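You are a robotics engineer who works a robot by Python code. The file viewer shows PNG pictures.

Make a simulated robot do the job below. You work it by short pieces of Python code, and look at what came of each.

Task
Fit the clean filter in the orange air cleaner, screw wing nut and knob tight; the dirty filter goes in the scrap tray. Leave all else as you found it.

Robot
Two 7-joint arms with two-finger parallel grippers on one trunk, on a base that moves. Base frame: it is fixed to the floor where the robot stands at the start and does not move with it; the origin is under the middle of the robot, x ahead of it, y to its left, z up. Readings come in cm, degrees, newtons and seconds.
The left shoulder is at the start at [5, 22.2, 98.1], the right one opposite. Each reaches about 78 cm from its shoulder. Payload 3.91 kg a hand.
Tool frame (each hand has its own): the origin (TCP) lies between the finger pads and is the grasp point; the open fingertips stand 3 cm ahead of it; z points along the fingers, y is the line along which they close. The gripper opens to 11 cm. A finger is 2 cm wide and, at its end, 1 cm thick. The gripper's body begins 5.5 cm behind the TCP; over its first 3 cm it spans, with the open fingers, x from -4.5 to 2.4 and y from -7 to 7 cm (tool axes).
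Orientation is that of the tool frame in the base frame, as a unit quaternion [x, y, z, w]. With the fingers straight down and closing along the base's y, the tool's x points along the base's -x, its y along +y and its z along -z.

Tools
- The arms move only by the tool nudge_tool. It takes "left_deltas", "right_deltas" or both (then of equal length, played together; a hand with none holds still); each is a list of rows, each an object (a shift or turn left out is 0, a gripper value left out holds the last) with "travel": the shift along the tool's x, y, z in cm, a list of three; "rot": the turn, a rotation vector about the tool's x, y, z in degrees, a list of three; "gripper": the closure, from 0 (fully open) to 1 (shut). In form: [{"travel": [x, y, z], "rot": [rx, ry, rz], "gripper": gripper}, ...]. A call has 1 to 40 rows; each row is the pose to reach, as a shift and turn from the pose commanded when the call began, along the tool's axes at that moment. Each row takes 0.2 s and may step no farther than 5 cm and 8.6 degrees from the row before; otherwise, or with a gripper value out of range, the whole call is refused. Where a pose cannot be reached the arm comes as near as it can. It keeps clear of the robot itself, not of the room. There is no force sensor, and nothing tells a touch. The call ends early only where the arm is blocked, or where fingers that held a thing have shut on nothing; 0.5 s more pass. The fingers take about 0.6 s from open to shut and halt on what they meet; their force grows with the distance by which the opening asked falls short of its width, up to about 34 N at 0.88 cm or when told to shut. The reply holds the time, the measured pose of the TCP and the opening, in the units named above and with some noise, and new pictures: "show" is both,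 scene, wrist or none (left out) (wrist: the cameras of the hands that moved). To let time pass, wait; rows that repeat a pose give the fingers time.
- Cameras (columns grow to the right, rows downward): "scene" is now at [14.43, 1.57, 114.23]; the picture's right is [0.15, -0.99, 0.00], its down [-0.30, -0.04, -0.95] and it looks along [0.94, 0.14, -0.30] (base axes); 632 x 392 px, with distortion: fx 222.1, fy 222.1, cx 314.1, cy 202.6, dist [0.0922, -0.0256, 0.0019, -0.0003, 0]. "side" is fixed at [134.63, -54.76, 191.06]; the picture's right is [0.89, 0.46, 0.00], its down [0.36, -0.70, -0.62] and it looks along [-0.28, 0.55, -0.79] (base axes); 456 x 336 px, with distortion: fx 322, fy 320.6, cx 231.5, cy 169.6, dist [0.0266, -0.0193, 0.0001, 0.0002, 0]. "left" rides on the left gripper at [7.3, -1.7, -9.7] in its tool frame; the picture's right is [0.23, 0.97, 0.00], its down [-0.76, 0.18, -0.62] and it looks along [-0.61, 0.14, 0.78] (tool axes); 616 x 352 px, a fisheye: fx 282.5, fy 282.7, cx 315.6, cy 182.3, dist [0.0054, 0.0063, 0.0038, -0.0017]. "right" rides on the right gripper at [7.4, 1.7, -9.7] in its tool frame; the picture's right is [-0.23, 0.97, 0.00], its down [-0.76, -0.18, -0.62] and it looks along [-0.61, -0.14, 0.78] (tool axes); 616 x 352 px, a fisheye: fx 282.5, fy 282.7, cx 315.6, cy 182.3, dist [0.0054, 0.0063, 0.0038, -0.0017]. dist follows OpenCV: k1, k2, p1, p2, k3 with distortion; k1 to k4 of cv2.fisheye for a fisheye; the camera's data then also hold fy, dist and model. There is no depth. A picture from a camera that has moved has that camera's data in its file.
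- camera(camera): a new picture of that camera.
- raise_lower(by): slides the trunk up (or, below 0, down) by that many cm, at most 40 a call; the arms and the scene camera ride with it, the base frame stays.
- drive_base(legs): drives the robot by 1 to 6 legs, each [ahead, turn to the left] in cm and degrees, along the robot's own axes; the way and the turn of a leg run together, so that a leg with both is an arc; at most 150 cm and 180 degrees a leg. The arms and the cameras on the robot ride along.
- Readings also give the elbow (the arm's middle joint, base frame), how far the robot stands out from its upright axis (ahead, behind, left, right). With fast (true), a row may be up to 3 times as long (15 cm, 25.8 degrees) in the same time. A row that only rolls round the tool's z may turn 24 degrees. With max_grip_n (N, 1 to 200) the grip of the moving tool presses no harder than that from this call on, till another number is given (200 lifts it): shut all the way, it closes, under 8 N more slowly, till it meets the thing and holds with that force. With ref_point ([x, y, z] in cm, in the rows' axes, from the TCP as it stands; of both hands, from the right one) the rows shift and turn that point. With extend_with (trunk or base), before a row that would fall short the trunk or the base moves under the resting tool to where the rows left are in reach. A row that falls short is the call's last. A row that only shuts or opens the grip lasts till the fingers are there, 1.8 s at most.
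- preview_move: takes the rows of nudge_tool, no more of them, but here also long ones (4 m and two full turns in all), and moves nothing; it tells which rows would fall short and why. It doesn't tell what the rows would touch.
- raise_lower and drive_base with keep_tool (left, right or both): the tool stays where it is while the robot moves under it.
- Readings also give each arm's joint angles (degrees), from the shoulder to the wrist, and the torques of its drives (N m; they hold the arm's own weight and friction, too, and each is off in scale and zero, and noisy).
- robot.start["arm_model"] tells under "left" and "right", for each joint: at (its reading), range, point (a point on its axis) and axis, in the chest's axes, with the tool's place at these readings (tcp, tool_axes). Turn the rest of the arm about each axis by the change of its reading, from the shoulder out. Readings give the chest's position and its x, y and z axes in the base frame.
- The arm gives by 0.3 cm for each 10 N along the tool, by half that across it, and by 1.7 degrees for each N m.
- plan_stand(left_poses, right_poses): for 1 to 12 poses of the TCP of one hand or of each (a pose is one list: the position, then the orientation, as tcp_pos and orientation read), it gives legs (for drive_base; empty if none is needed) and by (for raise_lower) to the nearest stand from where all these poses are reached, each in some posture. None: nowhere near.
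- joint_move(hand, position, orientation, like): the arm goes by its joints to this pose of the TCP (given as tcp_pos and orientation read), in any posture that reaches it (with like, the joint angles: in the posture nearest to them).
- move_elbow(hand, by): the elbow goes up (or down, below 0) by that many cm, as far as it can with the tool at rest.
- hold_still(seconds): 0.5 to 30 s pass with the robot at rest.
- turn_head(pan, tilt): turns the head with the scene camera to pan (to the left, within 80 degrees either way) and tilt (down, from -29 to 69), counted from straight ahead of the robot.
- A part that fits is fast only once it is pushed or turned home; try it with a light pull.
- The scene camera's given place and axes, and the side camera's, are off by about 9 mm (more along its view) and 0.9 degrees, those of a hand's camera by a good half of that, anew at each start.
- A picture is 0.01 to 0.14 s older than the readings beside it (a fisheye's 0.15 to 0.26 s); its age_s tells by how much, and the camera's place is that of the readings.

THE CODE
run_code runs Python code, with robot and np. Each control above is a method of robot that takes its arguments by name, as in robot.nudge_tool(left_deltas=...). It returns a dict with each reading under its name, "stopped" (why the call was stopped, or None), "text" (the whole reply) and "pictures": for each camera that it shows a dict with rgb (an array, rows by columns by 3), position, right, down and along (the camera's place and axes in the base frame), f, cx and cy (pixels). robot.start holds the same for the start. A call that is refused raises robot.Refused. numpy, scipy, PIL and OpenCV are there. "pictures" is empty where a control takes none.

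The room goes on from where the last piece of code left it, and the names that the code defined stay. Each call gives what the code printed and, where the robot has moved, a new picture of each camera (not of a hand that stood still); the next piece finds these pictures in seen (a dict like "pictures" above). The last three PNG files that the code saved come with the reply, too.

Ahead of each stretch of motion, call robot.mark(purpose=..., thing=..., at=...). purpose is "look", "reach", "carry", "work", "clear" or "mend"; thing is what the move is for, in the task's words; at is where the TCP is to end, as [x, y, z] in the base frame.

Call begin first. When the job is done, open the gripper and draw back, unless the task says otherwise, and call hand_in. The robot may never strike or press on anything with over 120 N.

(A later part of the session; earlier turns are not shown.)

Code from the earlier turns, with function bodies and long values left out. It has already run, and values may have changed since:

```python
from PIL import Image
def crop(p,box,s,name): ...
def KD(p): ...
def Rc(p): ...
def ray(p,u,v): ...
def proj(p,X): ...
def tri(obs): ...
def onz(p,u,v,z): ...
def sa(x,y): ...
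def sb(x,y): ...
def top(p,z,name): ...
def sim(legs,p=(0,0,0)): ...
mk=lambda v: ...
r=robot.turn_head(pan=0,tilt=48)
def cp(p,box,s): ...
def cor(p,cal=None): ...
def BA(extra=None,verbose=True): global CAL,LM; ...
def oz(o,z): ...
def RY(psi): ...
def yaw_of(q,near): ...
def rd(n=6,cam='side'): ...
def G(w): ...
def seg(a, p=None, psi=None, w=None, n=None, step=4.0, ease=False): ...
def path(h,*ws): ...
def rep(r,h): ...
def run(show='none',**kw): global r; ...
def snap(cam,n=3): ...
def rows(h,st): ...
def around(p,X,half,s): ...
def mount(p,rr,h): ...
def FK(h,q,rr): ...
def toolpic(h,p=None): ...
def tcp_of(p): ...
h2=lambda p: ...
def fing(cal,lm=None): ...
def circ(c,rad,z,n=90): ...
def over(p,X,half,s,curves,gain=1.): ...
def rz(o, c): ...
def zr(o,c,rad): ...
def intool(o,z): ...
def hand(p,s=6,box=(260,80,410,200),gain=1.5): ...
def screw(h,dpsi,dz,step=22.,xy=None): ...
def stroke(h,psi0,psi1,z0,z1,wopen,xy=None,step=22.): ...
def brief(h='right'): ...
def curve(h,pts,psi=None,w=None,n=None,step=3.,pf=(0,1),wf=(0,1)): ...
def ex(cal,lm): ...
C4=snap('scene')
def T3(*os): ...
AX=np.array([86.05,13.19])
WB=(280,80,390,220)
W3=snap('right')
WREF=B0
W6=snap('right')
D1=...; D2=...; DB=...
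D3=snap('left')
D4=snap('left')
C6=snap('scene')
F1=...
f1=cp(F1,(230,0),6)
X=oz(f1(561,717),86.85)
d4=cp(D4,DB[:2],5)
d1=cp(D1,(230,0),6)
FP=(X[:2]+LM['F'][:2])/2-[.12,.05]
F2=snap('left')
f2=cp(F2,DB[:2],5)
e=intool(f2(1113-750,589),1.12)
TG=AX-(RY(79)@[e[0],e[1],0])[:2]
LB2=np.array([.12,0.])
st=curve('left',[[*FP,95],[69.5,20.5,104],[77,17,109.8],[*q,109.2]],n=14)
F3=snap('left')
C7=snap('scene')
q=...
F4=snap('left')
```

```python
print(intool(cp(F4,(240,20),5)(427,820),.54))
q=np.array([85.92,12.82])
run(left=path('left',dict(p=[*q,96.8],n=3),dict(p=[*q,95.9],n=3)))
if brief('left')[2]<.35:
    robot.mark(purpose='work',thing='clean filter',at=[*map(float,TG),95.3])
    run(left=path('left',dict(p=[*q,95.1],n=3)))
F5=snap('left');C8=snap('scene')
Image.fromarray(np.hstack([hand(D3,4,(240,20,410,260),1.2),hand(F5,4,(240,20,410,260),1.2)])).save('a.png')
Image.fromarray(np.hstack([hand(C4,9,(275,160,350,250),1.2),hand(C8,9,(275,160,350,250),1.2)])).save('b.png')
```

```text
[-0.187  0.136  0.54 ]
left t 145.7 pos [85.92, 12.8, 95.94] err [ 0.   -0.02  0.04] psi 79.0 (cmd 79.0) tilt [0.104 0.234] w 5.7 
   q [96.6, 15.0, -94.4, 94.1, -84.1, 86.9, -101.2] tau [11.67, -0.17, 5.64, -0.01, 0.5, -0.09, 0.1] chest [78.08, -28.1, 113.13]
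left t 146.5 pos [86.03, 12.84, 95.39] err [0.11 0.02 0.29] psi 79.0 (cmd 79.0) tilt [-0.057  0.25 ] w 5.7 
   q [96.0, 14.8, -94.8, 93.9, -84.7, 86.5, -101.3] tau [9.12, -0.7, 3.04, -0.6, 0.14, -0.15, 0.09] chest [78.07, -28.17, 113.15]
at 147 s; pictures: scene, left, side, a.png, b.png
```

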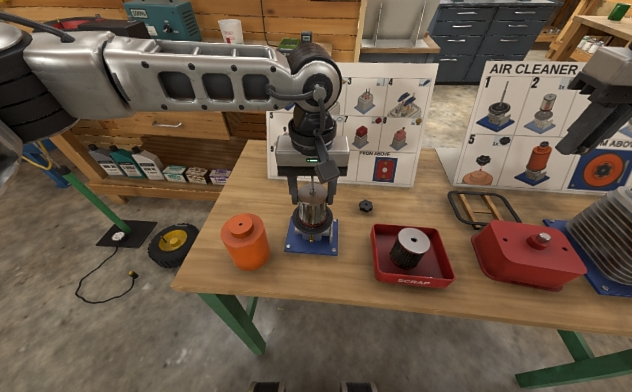

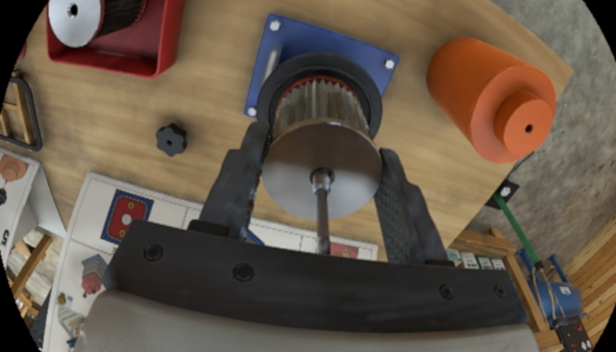

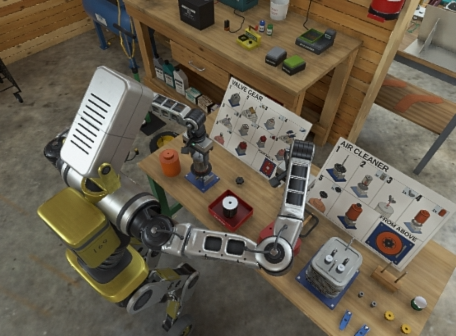

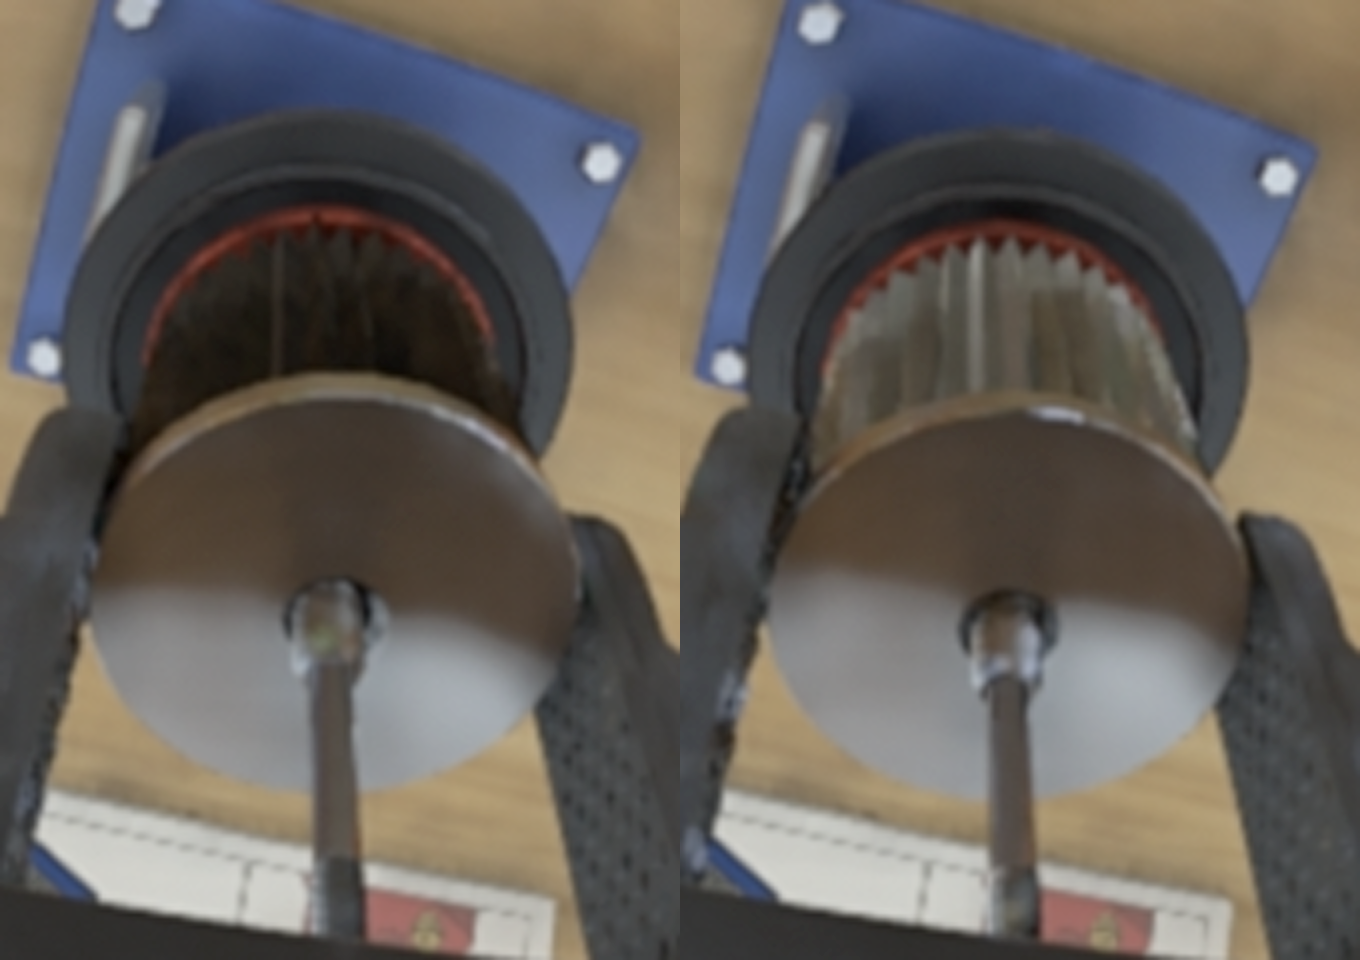

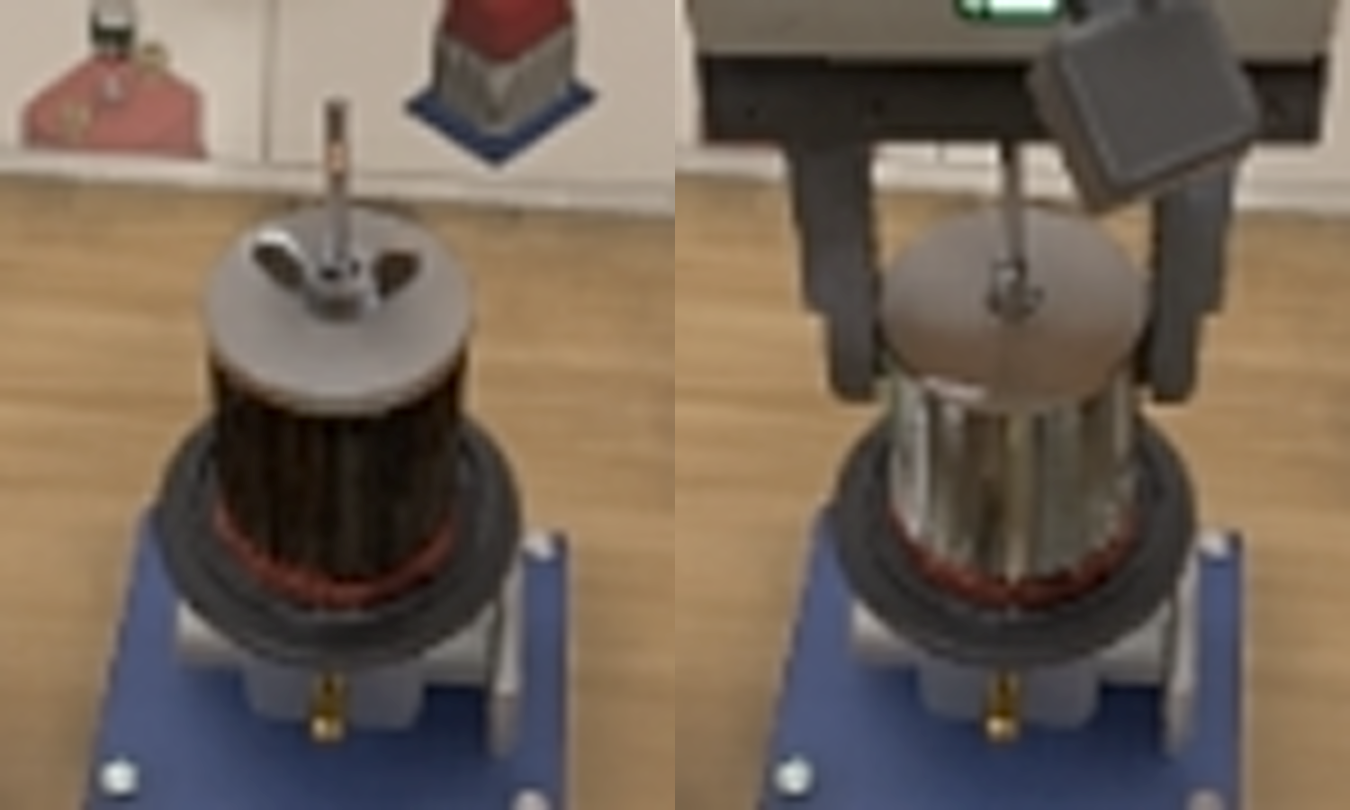

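```python
robot.mark(purpose='clear',thing='clean filter',at=[63.5,10,104])
run(left=path('left',dict(w=8.0),dict(p=[*q,104.5],n=4)))
robot.mark(purpose='carry',thing='wing nut',at=[86.02,13.1,97.9])
NX=np.array([85.96,13.06])
sl=curve('left',[[80,12.2,106.3],[63.5,10,104]],n=9,w=9.8)
sr=curve('right',[[95,11.8,106],[87.5,12.9,105.3],[*NX,103.6]],psi=128,n=15,pf=(.15,1))
t=robot.preview_move(right_deltas=rows('right',sr),left_deltas=rows('left',sl+[sl[-1]]*(len(sr)-len(sl))))['text'];print(t)
if 'short' not in t:
    run(left=sl,right=sr);W7=snap('right');L12=snap('left');C9=snap('scene')
    WB2=(280,50,390,190)
    Image.fromarray(np.hstack([hand(W6,6,WB2,1.1),hand(W7,6,WB2,1.1)])).save('a.png');crop(L12,(0,110,120,220),8,'b.png')
```

```text
left t 148.2 pos [86.05, 12.71, 104.32] err [ 0.13 -0.11 -0.18] psi 78.8 (cmd 79.0) tilt [-0.016 -0.161] w 7.99 
   q [104.4, 14.3, -88.3, 90.4, -75.8, 95.3, -103.0] tau [12.6, 1.02, 5.98, -1.28, 0.02, -0.03, 0.01] chest [78.07, -28.11, 113.12]
every row is in reach
left t 151.7 pos [63.72, 9.87, 103.74] err [ 0.22 -0.13 -0.26] psi 78.8 (cmd 79.0) tilt [-0.25  -0.057] w 9.82 
   q [104.6, 58.6, -85.7, 123.8, -74.3, 99.7, -113.2] tau [8.87, -1.2, 4.65, -1.5, -0.01, -0.12, 0.09] chest [78.08, -28.13, 113.11]
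right t 151.7 pos [86.02, 12.81, 103.52] err [ 0.06 -0.25 -0.08] psi 128.0 (cmd 128.0) tilt [-0.206  0.1  ] w 1.37 
   q [103.3, 14.0, -88.8, 90.5, -77.0, 94.1, -152.2] tau [8.8, 1.72, 4.83, -0.81, -0.08, -0.11, 0.15] chest [78.08, -28.13, 113.11]
at 152 s; pictures: scene, right, left, side, a.png, b.png
```

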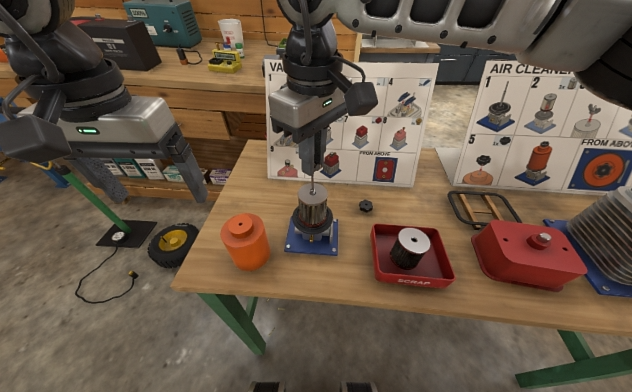

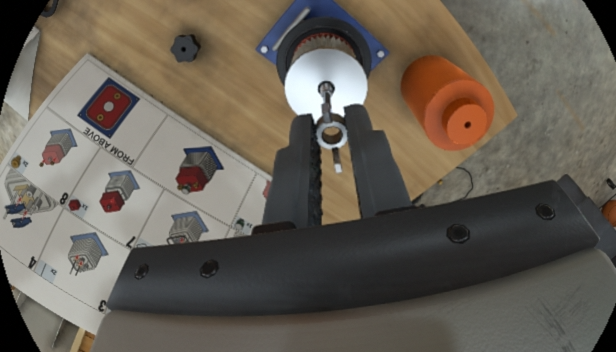

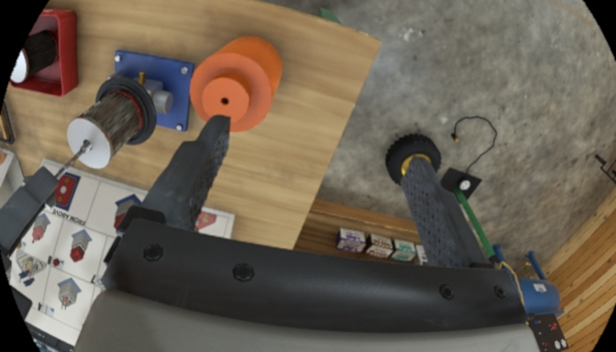

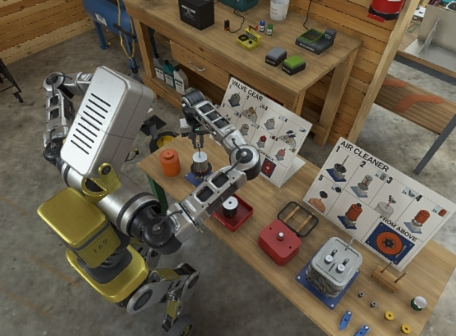

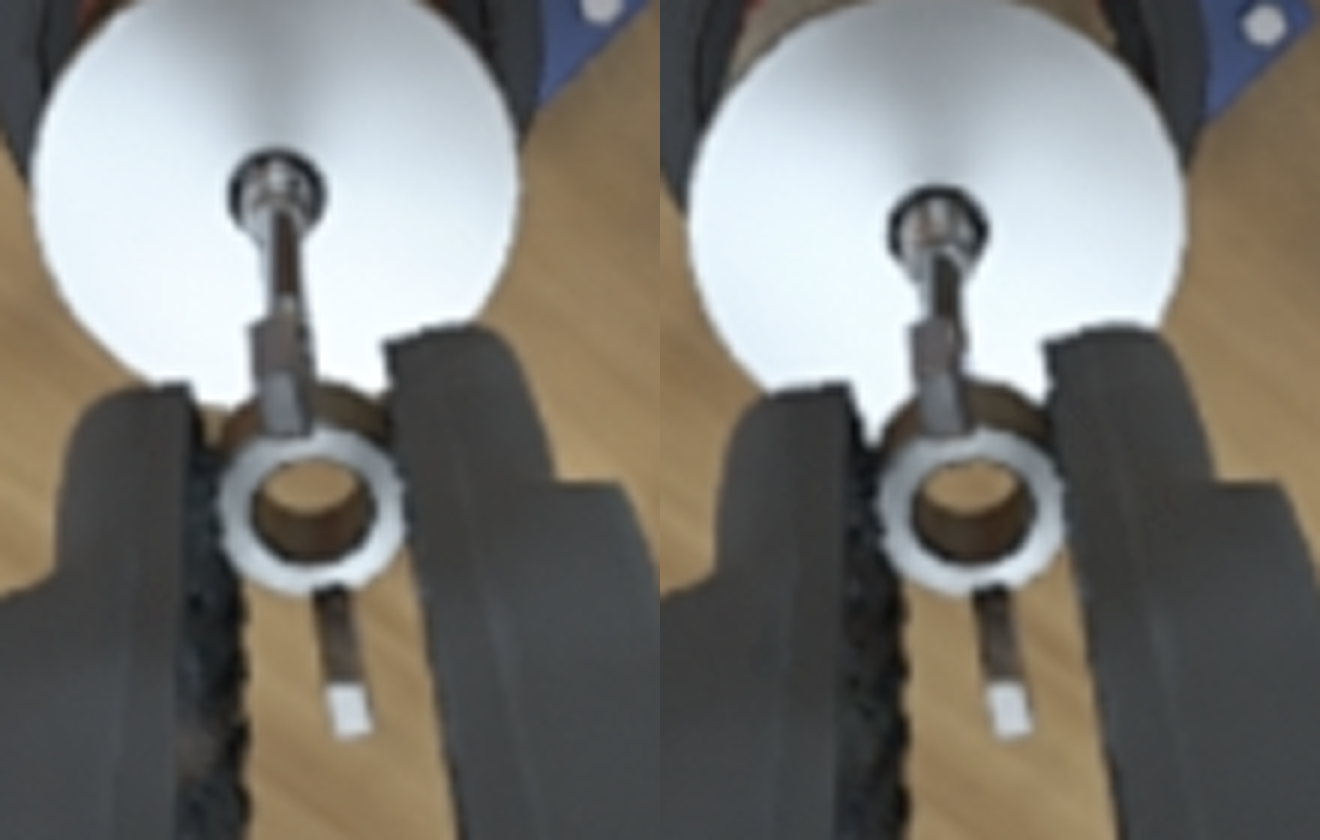

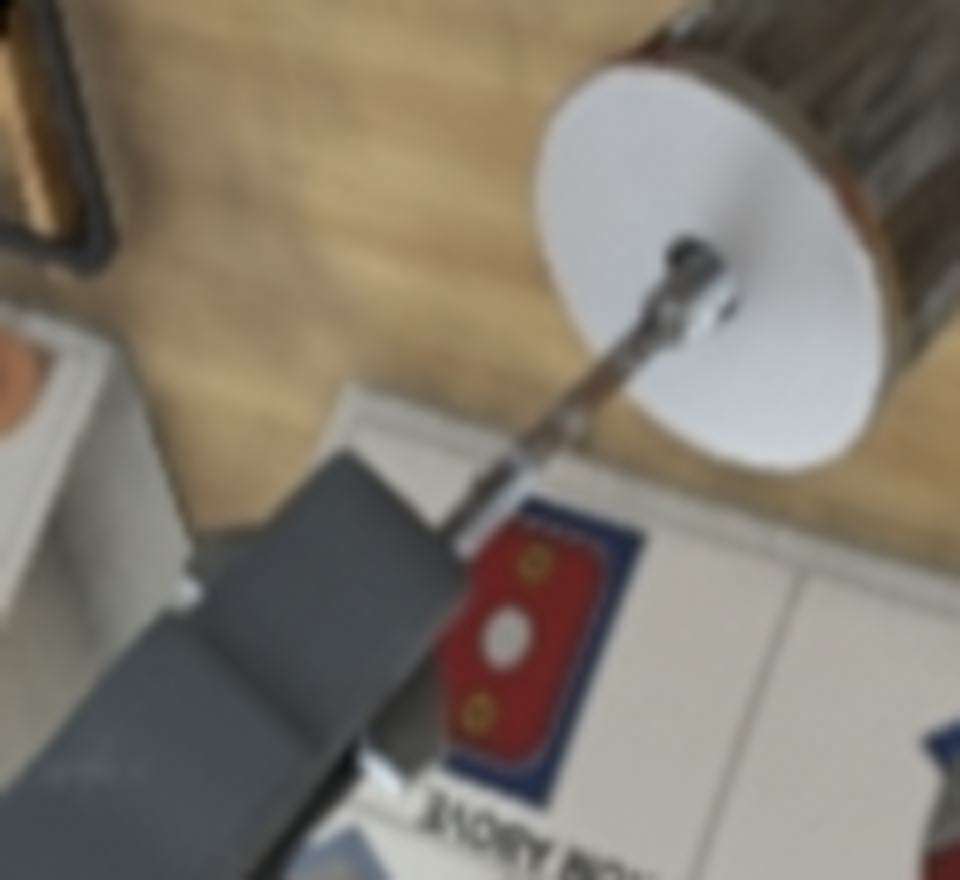

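```python
w7=cp(W7,WB2[:2],6);print('filter hole',intool(w7(938-660,232),103.52-94.27),'nut',intool(w7(972-660,510),2.3))
run(right=path('right',dict(p=[NX[0],NX[1]+.14,103.2],n=1),dict(p=[NX[0],NX[1]+.14,102.7],n=2)));W8=snap('right')
Image.fromarray(np.hstack([hand(W7,6,WB2,1.1),hand(W8,6,WB2,1.1)])).save('a.png')
```

```text
filter hole [-0.223 -0.175  9.25 ] nut [-0.059 -0.048  2.3  ]
right t 152.7 pos [86.01, 13.22, 102.57] err [ 0.05  0.02 -0.13] psi 128.0 (cmd 128.0) tilt [-0.153 -0.053] w 1.37 
   q [102.5, 13.8, -89.4, 90.3, -77.8, 93.3, -152.3] tau [8.49, 2.02, 4.8, -0.49, -0.11, -0.02, 0.05] chest [78.07, -28.13, 113.11]
at 153 s; pictures: scene, right, side, a.png
```

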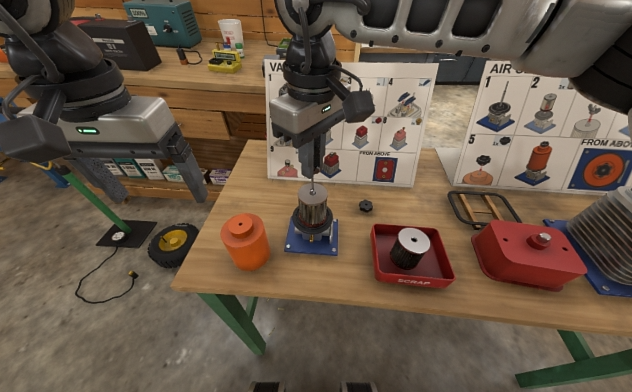

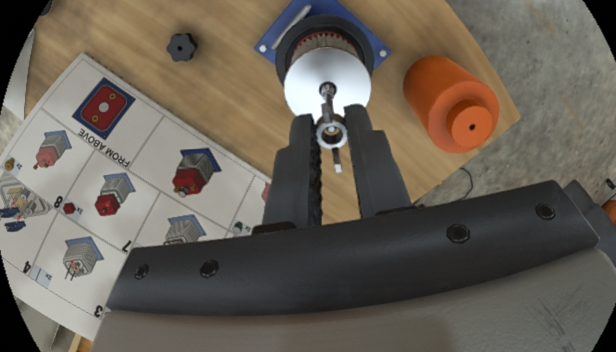

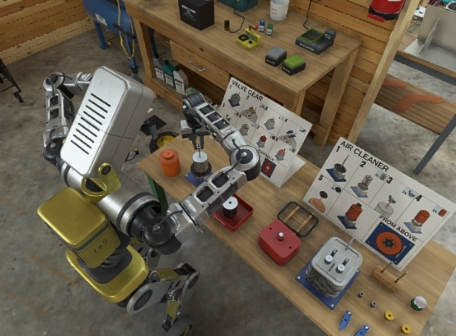

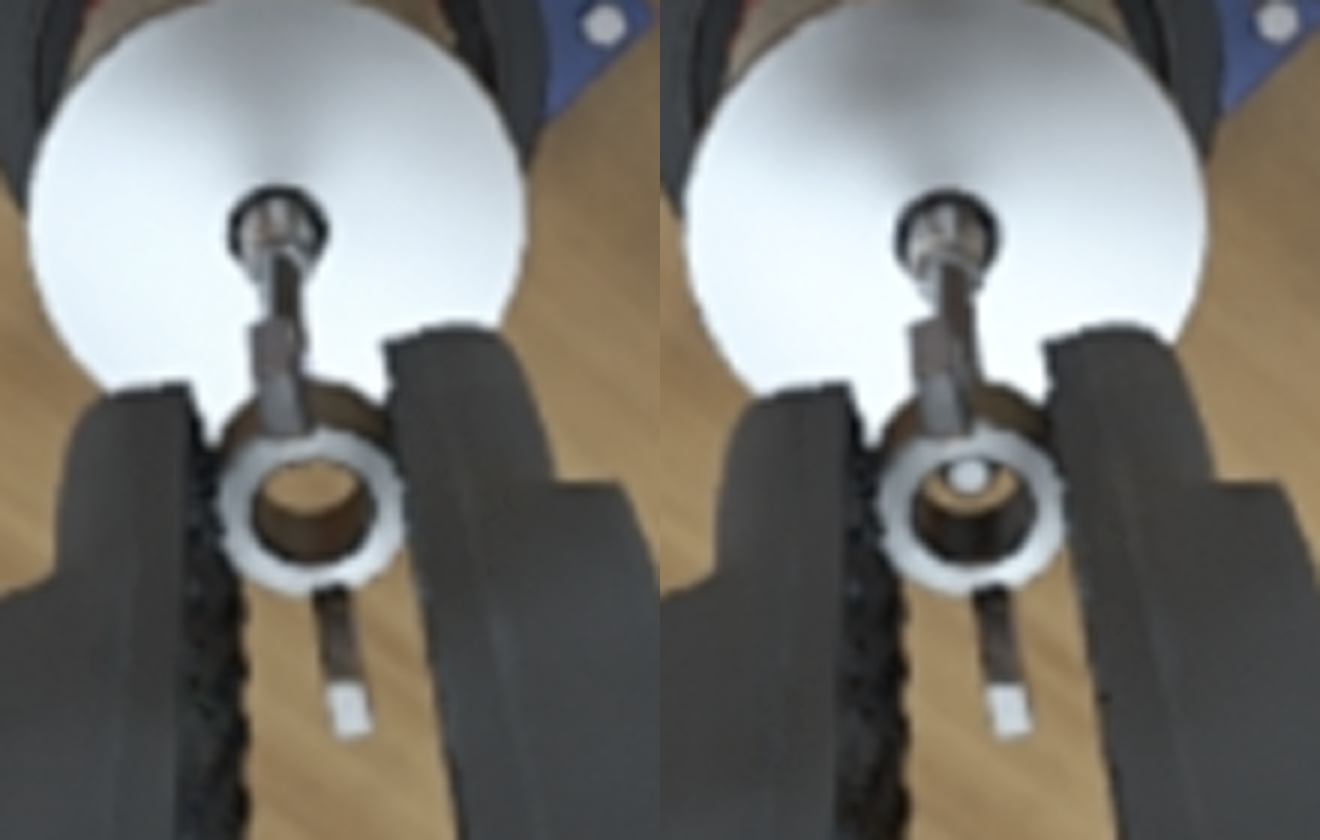

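```python
NX=np.array([85.96,13.14])
run(right=path('right',dict(p=[*NX,98.7],n=5),dict(p=[*NX,97.7],n=3)));W9=snap('right')
Image.fromarray(np.hstack([hand(WREF,6,WB,1.1),hand(W9,6,WB,1.1)])).save('a.png')
```

```text
right t 154.5 pos [86.0, 13.2, 97.79] err [0.04 0.06 0.09] psi 127.9 (cmd 128.0) tilt [-0.206  0.101] w 1.37 
   q [97.8, 14.2, -92.5, 92.2, -82.5, 89.0, -151.4] tau [6.71, 0.77, 3.32, -0.52, -0.26, -0.21, 0.05] chest [78.13, -28.22, 113.18]
at 155 s; pictures: scene, right, side, a.png
```

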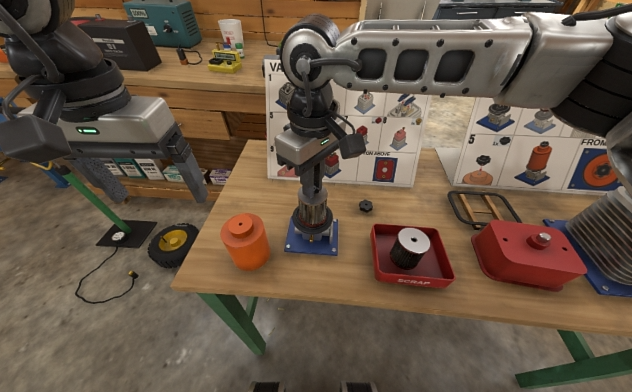

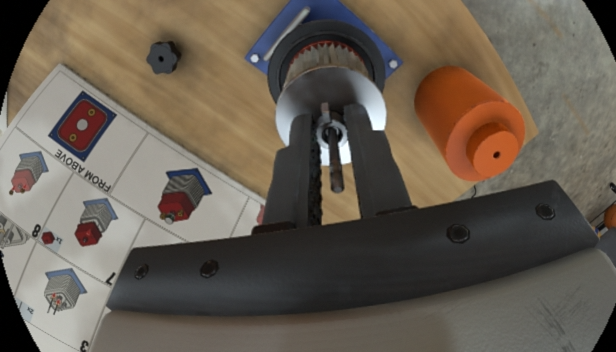

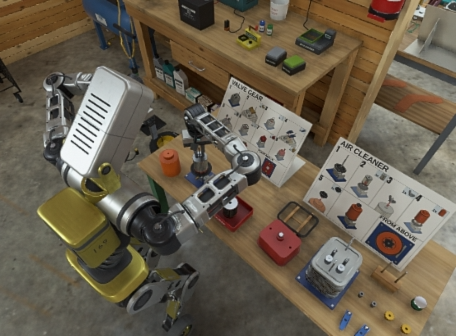

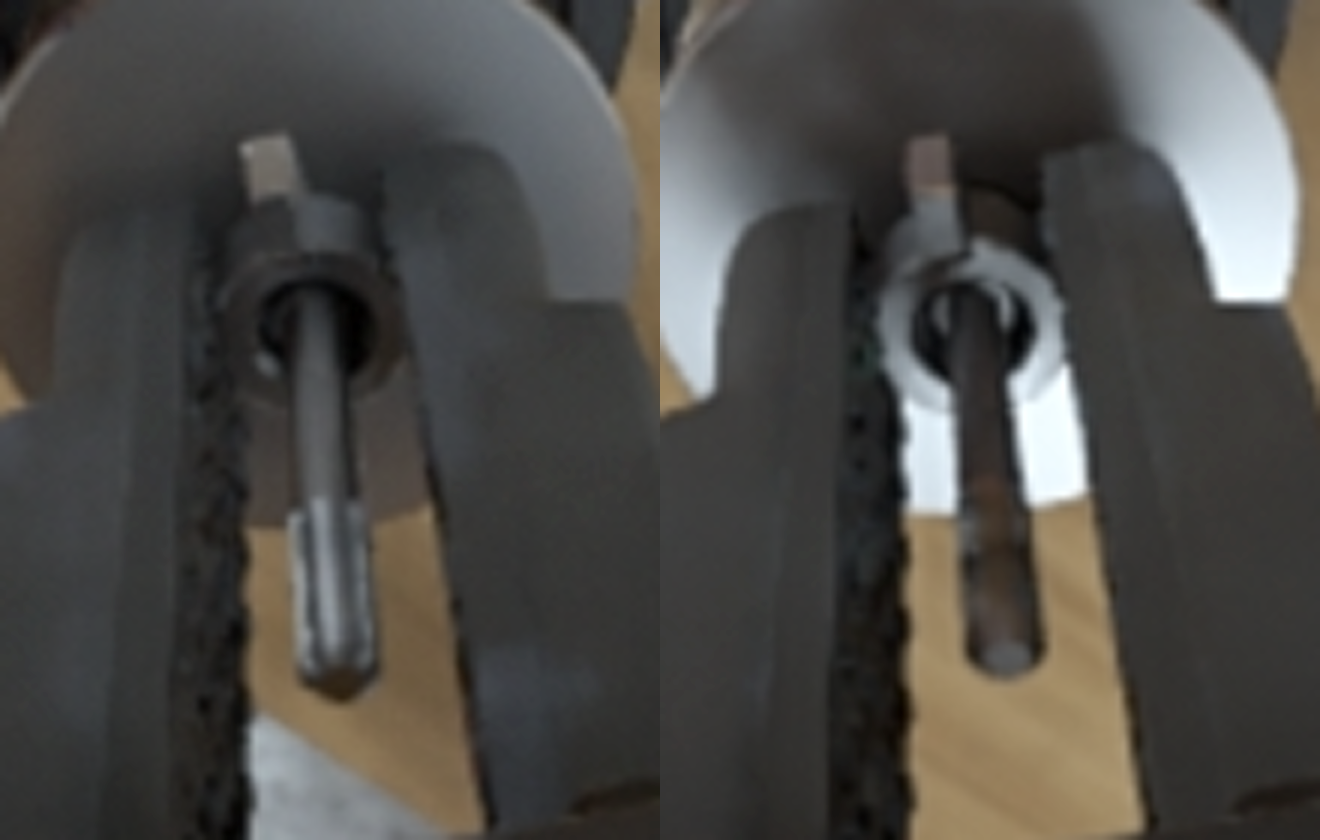

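```python
robot.mark(purpose='work',thing='wing nut',at=[86.03,13.15,97.5])
RX=np.array([85.96,13.16])
run(right=screw('right',-300,-.17,xy=RX,step=18));W10=snap('right');WI=300
Image.fromarray(np.hstack([hand(W9,6,WB,1.1),hand(W10,6,WB,1.1)])).save('a.png')
```

```text
right t 158.4 pos [85.99, 13.12, 97.67] err [ 0.03 -0.04  0.14] psi -171.9 (cmd -172.0) tilt [-0.114 -0.008] w 1.37 
   q [115.7, 10.0, -114.5, 92.3, -64.0, 71.1, 143.1] tau [7.18, 2.31, 3.31, -1.4, -0.18, 0.14, 0.17] chest [78.1, -28.19, 113.15]
at 158 s; pictures: scene, right, side, a.png
```

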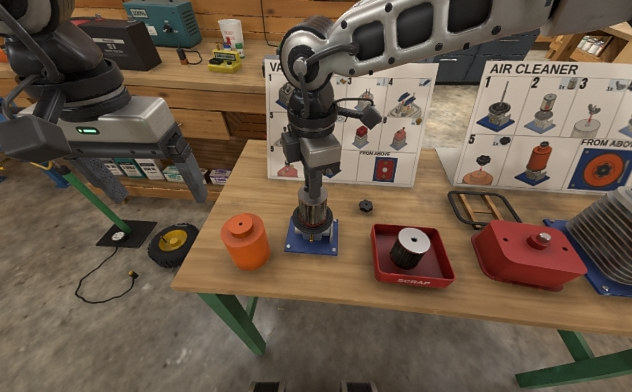

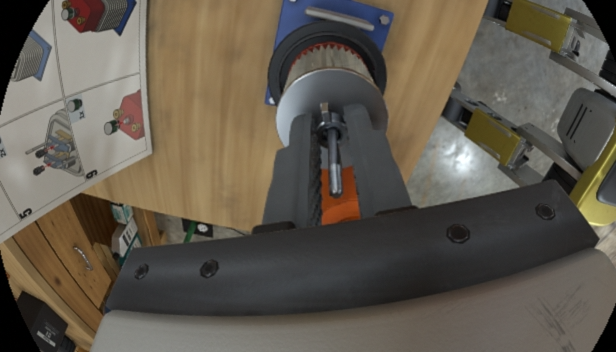

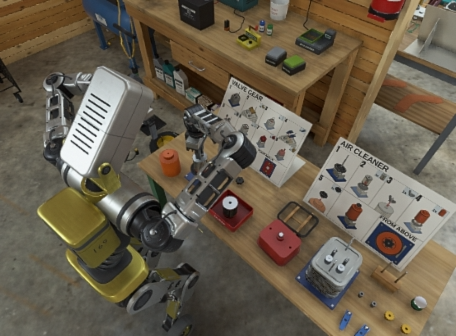

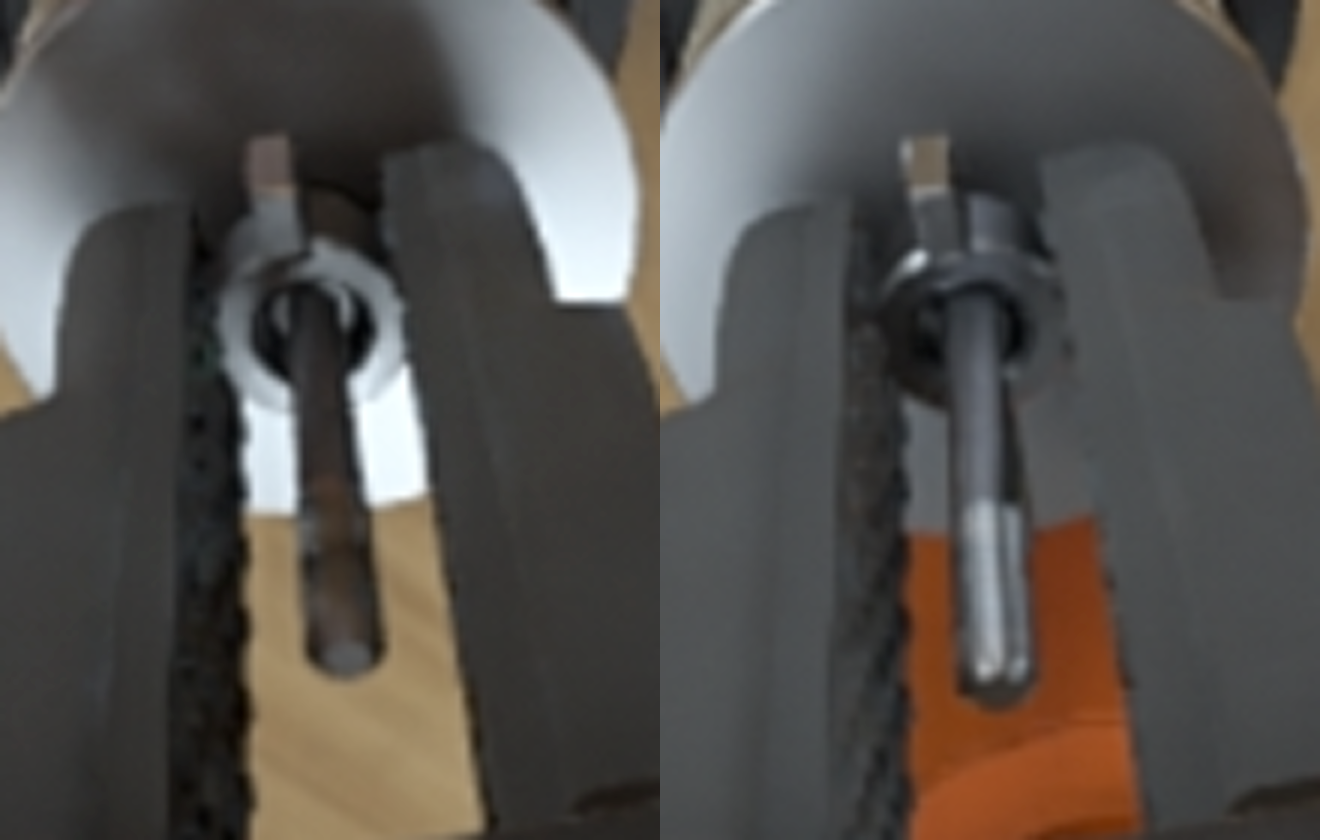

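```python
for i in range(4):
    z0=97.6+.11*(1224-WI)/360
    s1,s2=stroke('right',8,-172,z0,z0-.1,4.9,xy=RX)
    run(right=s1);B0=snap('right',1)
    if r['stopped'] or abs(r['right_grip_width']-1.42)>.15: break
    run(right=s2);B1=snap('right',1);WI+=180;print('>>',WI)
    if r['stopped'] or r['right_joint torques'][6]>.24 or r['right_grip_width']>1.44: break
Image.fromarray(np.hstack([hand(W3,5,WB,1.1),hand(B0,5,WB,1.1),hand(B1,5,WB,1.1)])).save('a.png')
L13=snap('left');crop(L13,(0,110,120,220),8,'b.png')
```

```text
right t 161.3 pos [86.04, 13.21, 97.95] err [0.08  0.05  0.068] psi 8.1 (cmd 8.0) tilt [0.114 0.008] w 1.37 
   q [102.5, 13.7, -98.1, 92.1, -78.0, 84.7, -32.3] tau [9.1, 1.32, 5.06, -1.27, -0.42, -0.21, 0.15] chest [78.12, -28.18, 113.16]
right t 163.5 pos [86.07, 13.1, 97.84] err [ 0.11  -0.06   0.058] psi -172.2 (cmd -172.0) tilt [-0.236  0.099] w 1.37 
   q [115.5, 10.1, -114.3, 92.3, -64.2, 71.1, 143.5] tau [8.9, 3.24, 3.63, -1.86, -0.48, 0.09, 0.13] chest [78.09, -28.18, 113.23]
>> 480
right t 166.7 pos [86.12, 13.24, 97.78] err [ 0.16   0.08  -0.047] psi 8.1 (cmd 8.0) tilt [-0.122  0.106] w 1.37 
   q [102.4, 13.9, -98.1, 92.4, -78.3, 84.5, -32.2] tau [9.0, 1.49, 4.89, -0.67, -0.2, -0.14, 0.13] chest [78.12, -28.17, 113.16]
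right t 168.9 pos [85.95, 13.17, 97.73] err [-0.01   0.01   0.003] psi -172.1 (cmd -172.0) tilt [-0.114 -0.008] w 1.37 
   q [115.3, 10.1, -114.0, 92.2, -64.4, 71.4, 143.5] tau [9.25, 3.19, 3.33, -2.35, -0.48, 0.48, 0.18] chest [78.09, -28.17, 113.15]
>> 660
right t 172.1 pos [86.1, 13.13, 97.76] err [ 0.14  -0.03  -0.012] psi 8.0 (cmd 8.0) tilt [-0.008  0.114] w 1.37 
   q [102.6, 13.9, -98.5, 92.5, -78.1, 84.0, -32.2] tau [8.51, 1.5, 4.73, -0.99, 0.01, 0.0, 0.13] chest [78.13, -28.35, 113.08]
right t 174.6 pos [85.97, 13.08, 97.64] err [ 0.01  -0.08  -0.032] psi -172.2 (cmd -172.0) tilt [ 0.008 -0.114] w 1.37 
   q [114.7, 10.1, -113.5, 92.0, -64.9, 72.0, 143.7] tau [8.37, 2.43, 3.3, -2.12, -0.5, 0.1, 0.17] chest [78.12, -28.4, 113.1]
>> 840
right t 177.9 pos [85.94, 13.21, 97.71] err [-0.02   0.05  -0.007] psi 8.0 (cmd 8.0) tilt [0.106 0.122] w 1.37 
   q [102.8, 13.5, -98.8, 92.3, -77.9, 83.9, -32.0] tau [8.45, 1.09, 4.73, -0.07, 0.25, 0.18, 0.1] chest [77.94, -28.19, 113.03]
right t 180.2 pos [86.08, 13.2, 97.56] err [ 0.12   0.04  -0.057] psi -172.2 (cmd -172.0) tilt [-0.114 -0.008] w 1.37 
   q [114.3, 10.4, -113.3, 92.3, -65.5, 72.0, 143.9] tau [8.1, 1.23, 3.95, -1.19, -0.01, -0.18, 0.13] chest [78.05, -28.28, 113.12]
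>> 1020
at 180 s; pictures: scene, side, a.png, b.png
```

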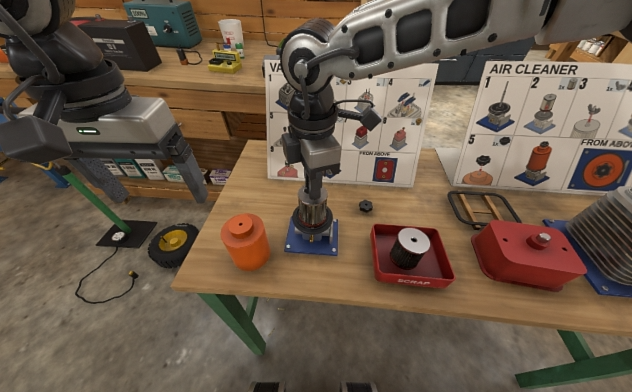

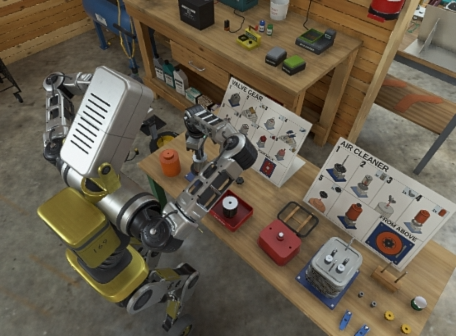

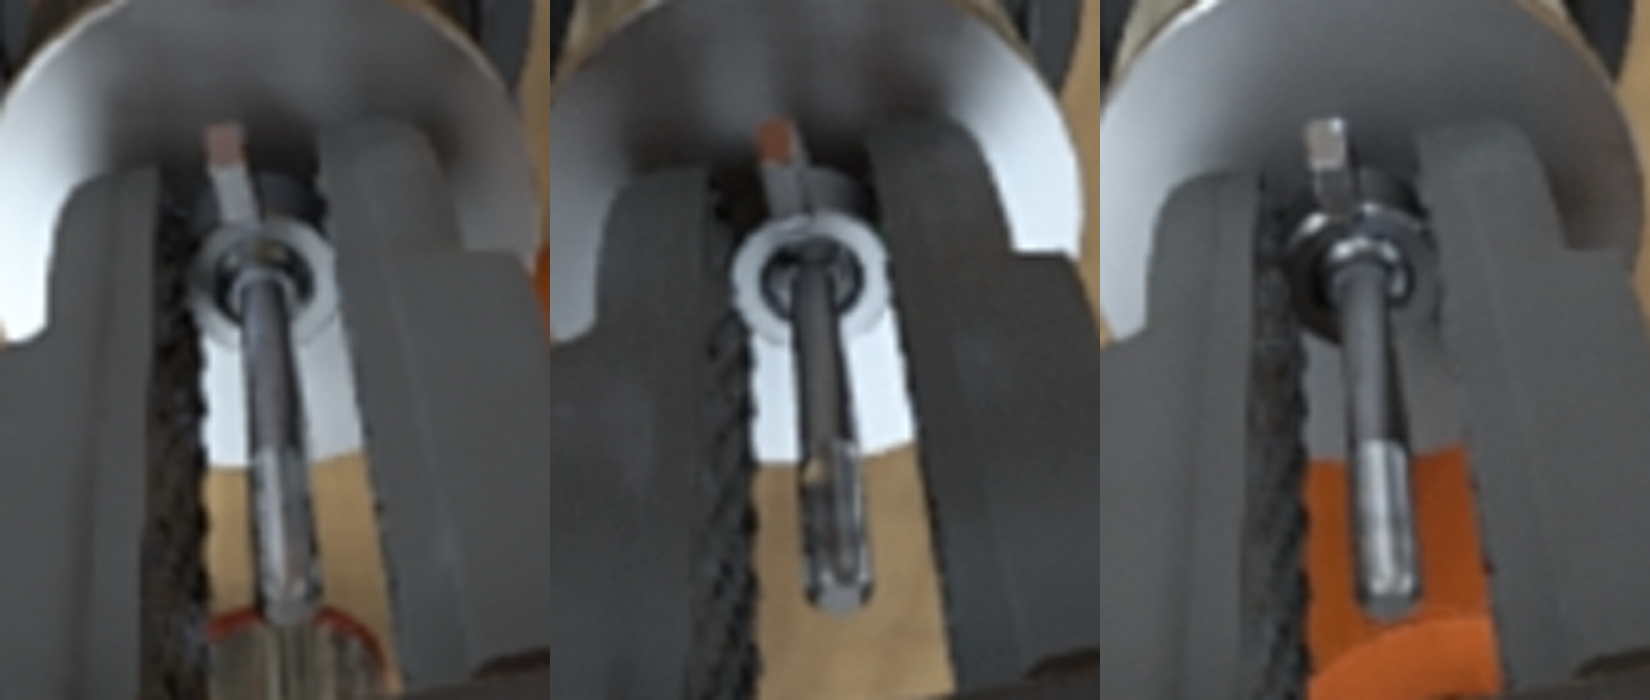

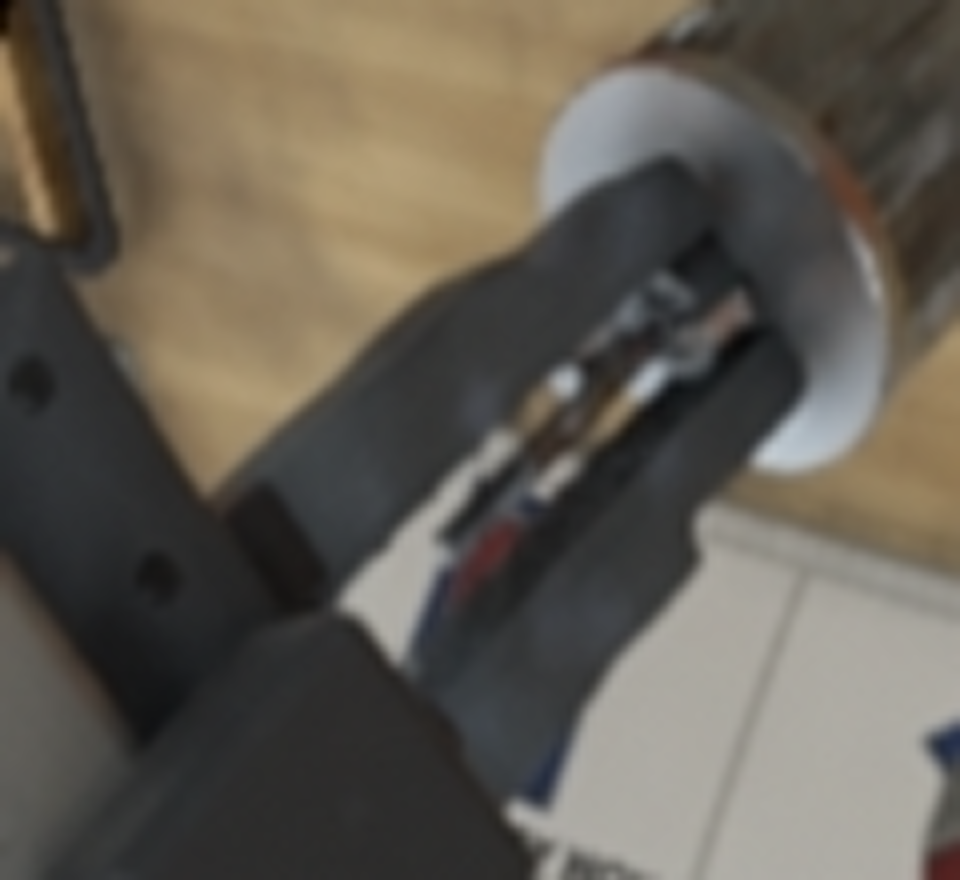

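```python
s1,s2=stroke('right',8,-172,97.63,97.55,4.9,xy=RX)
run(right=s1);B0=snap('right',1)
for d in (60,45,45,30):
    run(right=screw('right',-d,-.11*d/360,step=16));WI+=d
    if r['stopped'] or r['right_joint torques'][6]>.25 or r['right_grip_width']>1.44: break
B1=snap('right');print(WI)
Image.fromarray(np.hstack([hand(W3,5,WB,1.1),hand(B0,5,WB,1.1),hand(B1,5,WB,1.1)])).save('a.png')
```

```text
right t 183.5 pos [86.04, 13.19, 97.56] err [ 0.08  0.03 -0.07] psi 7.8 (cmd 8.0) tilt [0.229 0.016] w 1.37 
   q [102.3, 13.6, -98.4, 92.1, -78.3, 84.4, -31.9] tau [8.67, 1.84, 4.91, -1.01, -0.44, -0.29, 0.09] chest [78.08, -28.08, 113.0]
right t 184.7 pos [86.03, 13.18, 97.56] err [ 0.07   0.02  -0.052] psi -51.6 (cmd -52.0) tilt [ 0.157 -0.203] w 1.37 
   q [105.2, 13.1, -102.1, 92.0, -75.2, 81.2, 26.6] tau [9.31, 2.0, 4.61, -1.69, -0.6, -0.24, 0.22] chest [78.07, -28.25, 113.14]
right t 185.8 pos [86.01, 13.29, 97.59] err [ 0.05   0.13  -0.008] psi -96.8 (cmd -97.0) tilt [-0.066  0.247] w 1.48 
   q [108.4, 12.4, -105.9, 92.0, -72.3, 78.0, 71.1] tau [8.83, 2.13, 4.37, -1.22, -0.17, -0.11, 0.23] chest [78.03, -28.19, 113.05]
1125
at 186 s; pictures: scene, right, side, a.png
```

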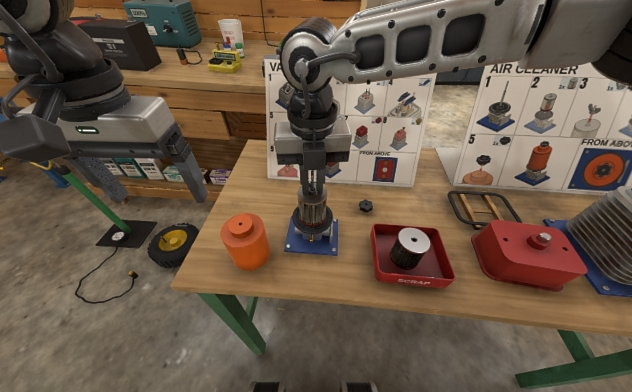

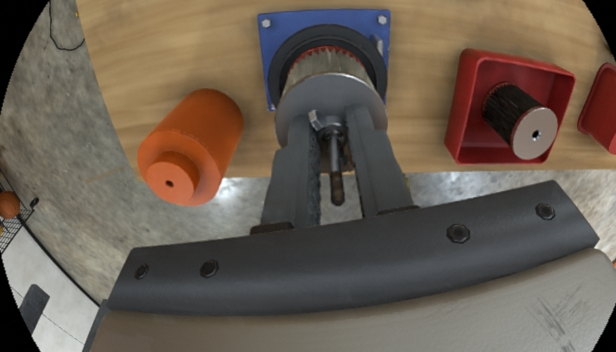

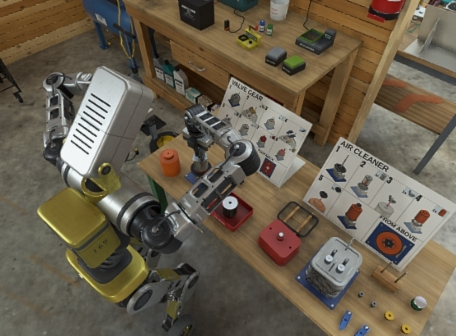

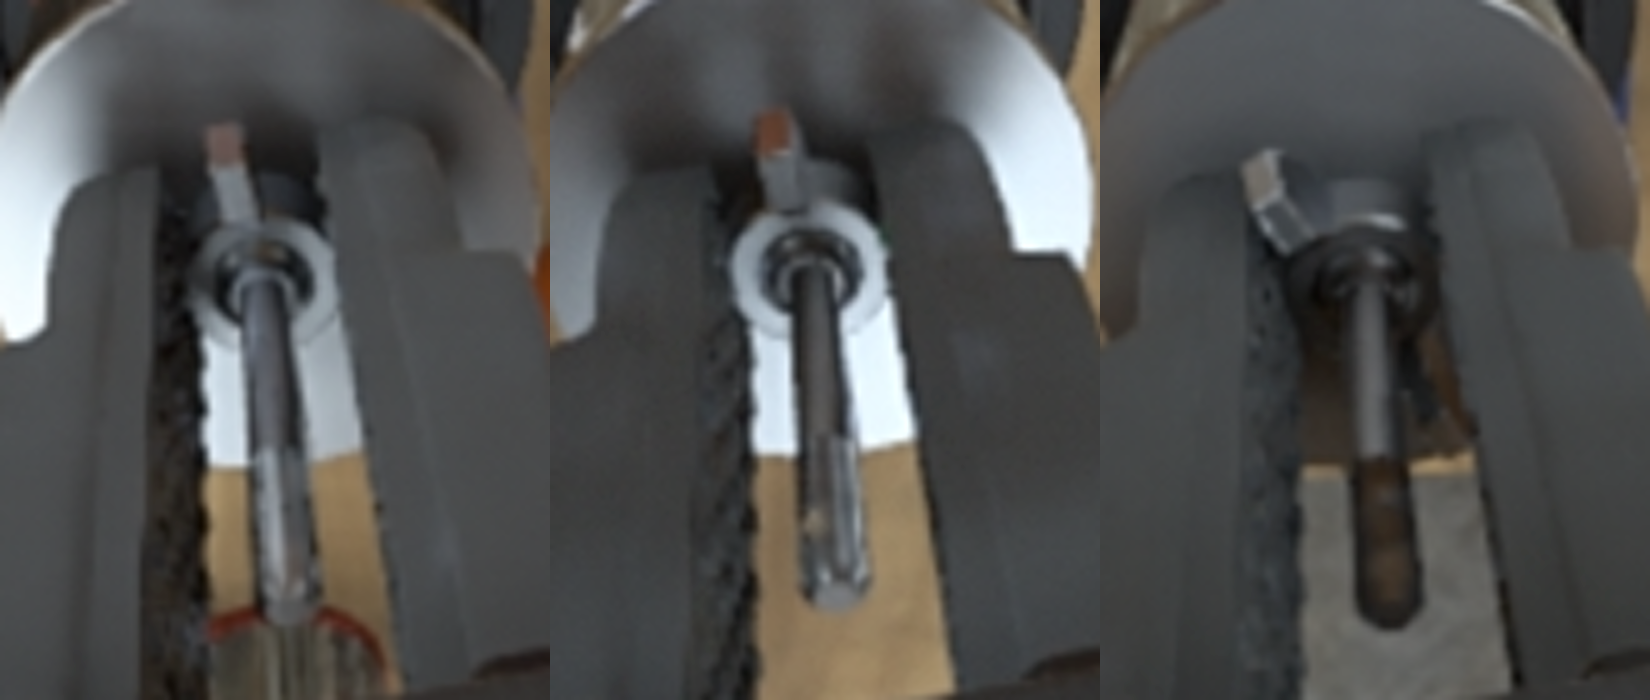

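```python
TI=[B1]
for i in range(6):
    run(right=screw('right',-12,-.003,step=6));WI+=12;TI.append(snap('right'))
    if r['stopped'] or r['right_joint torques'][6]>.55 or r['right_grip_width']>1.68: break
Image.fromarray(np.hstack([hand(p,5,WB,1.1) for p in (TI[0],TI[-2],TI[-1])])).save('a.png')
```

```text
right t 186.5 pos [86.0, 13.26, 97.59] err [ 0.04   0.1   -0.005] psi -108.2 (cmd -109.0) tilt [0.186 0.134] w 1.49 
   q [109.2, 12.0, -106.8, 91.9, -71.5, 77.6, 82.2] tau [8.45, 1.04, 4.54, -1.04, 0.53, -0.02, 0.45] chest [78.03, -28.17, 113.05]
right t 187.2 pos [85.98, 13.43, 97.62] err [0.02  0.27  0.028] psi -120.3 (cmd -121.0) tilt [0.554 0.186] w 1.51 
   q [110.0, 11.6, -107.8, 92.0, -70.7, 76.9, 94.1] tau [8.45, 1.24, 4.83, -0.79, 0.62, -0.36, 0.61] chest [78.05, -28.18, 113.05]
at 187 s; pictures: scene, right, side, a.png
```

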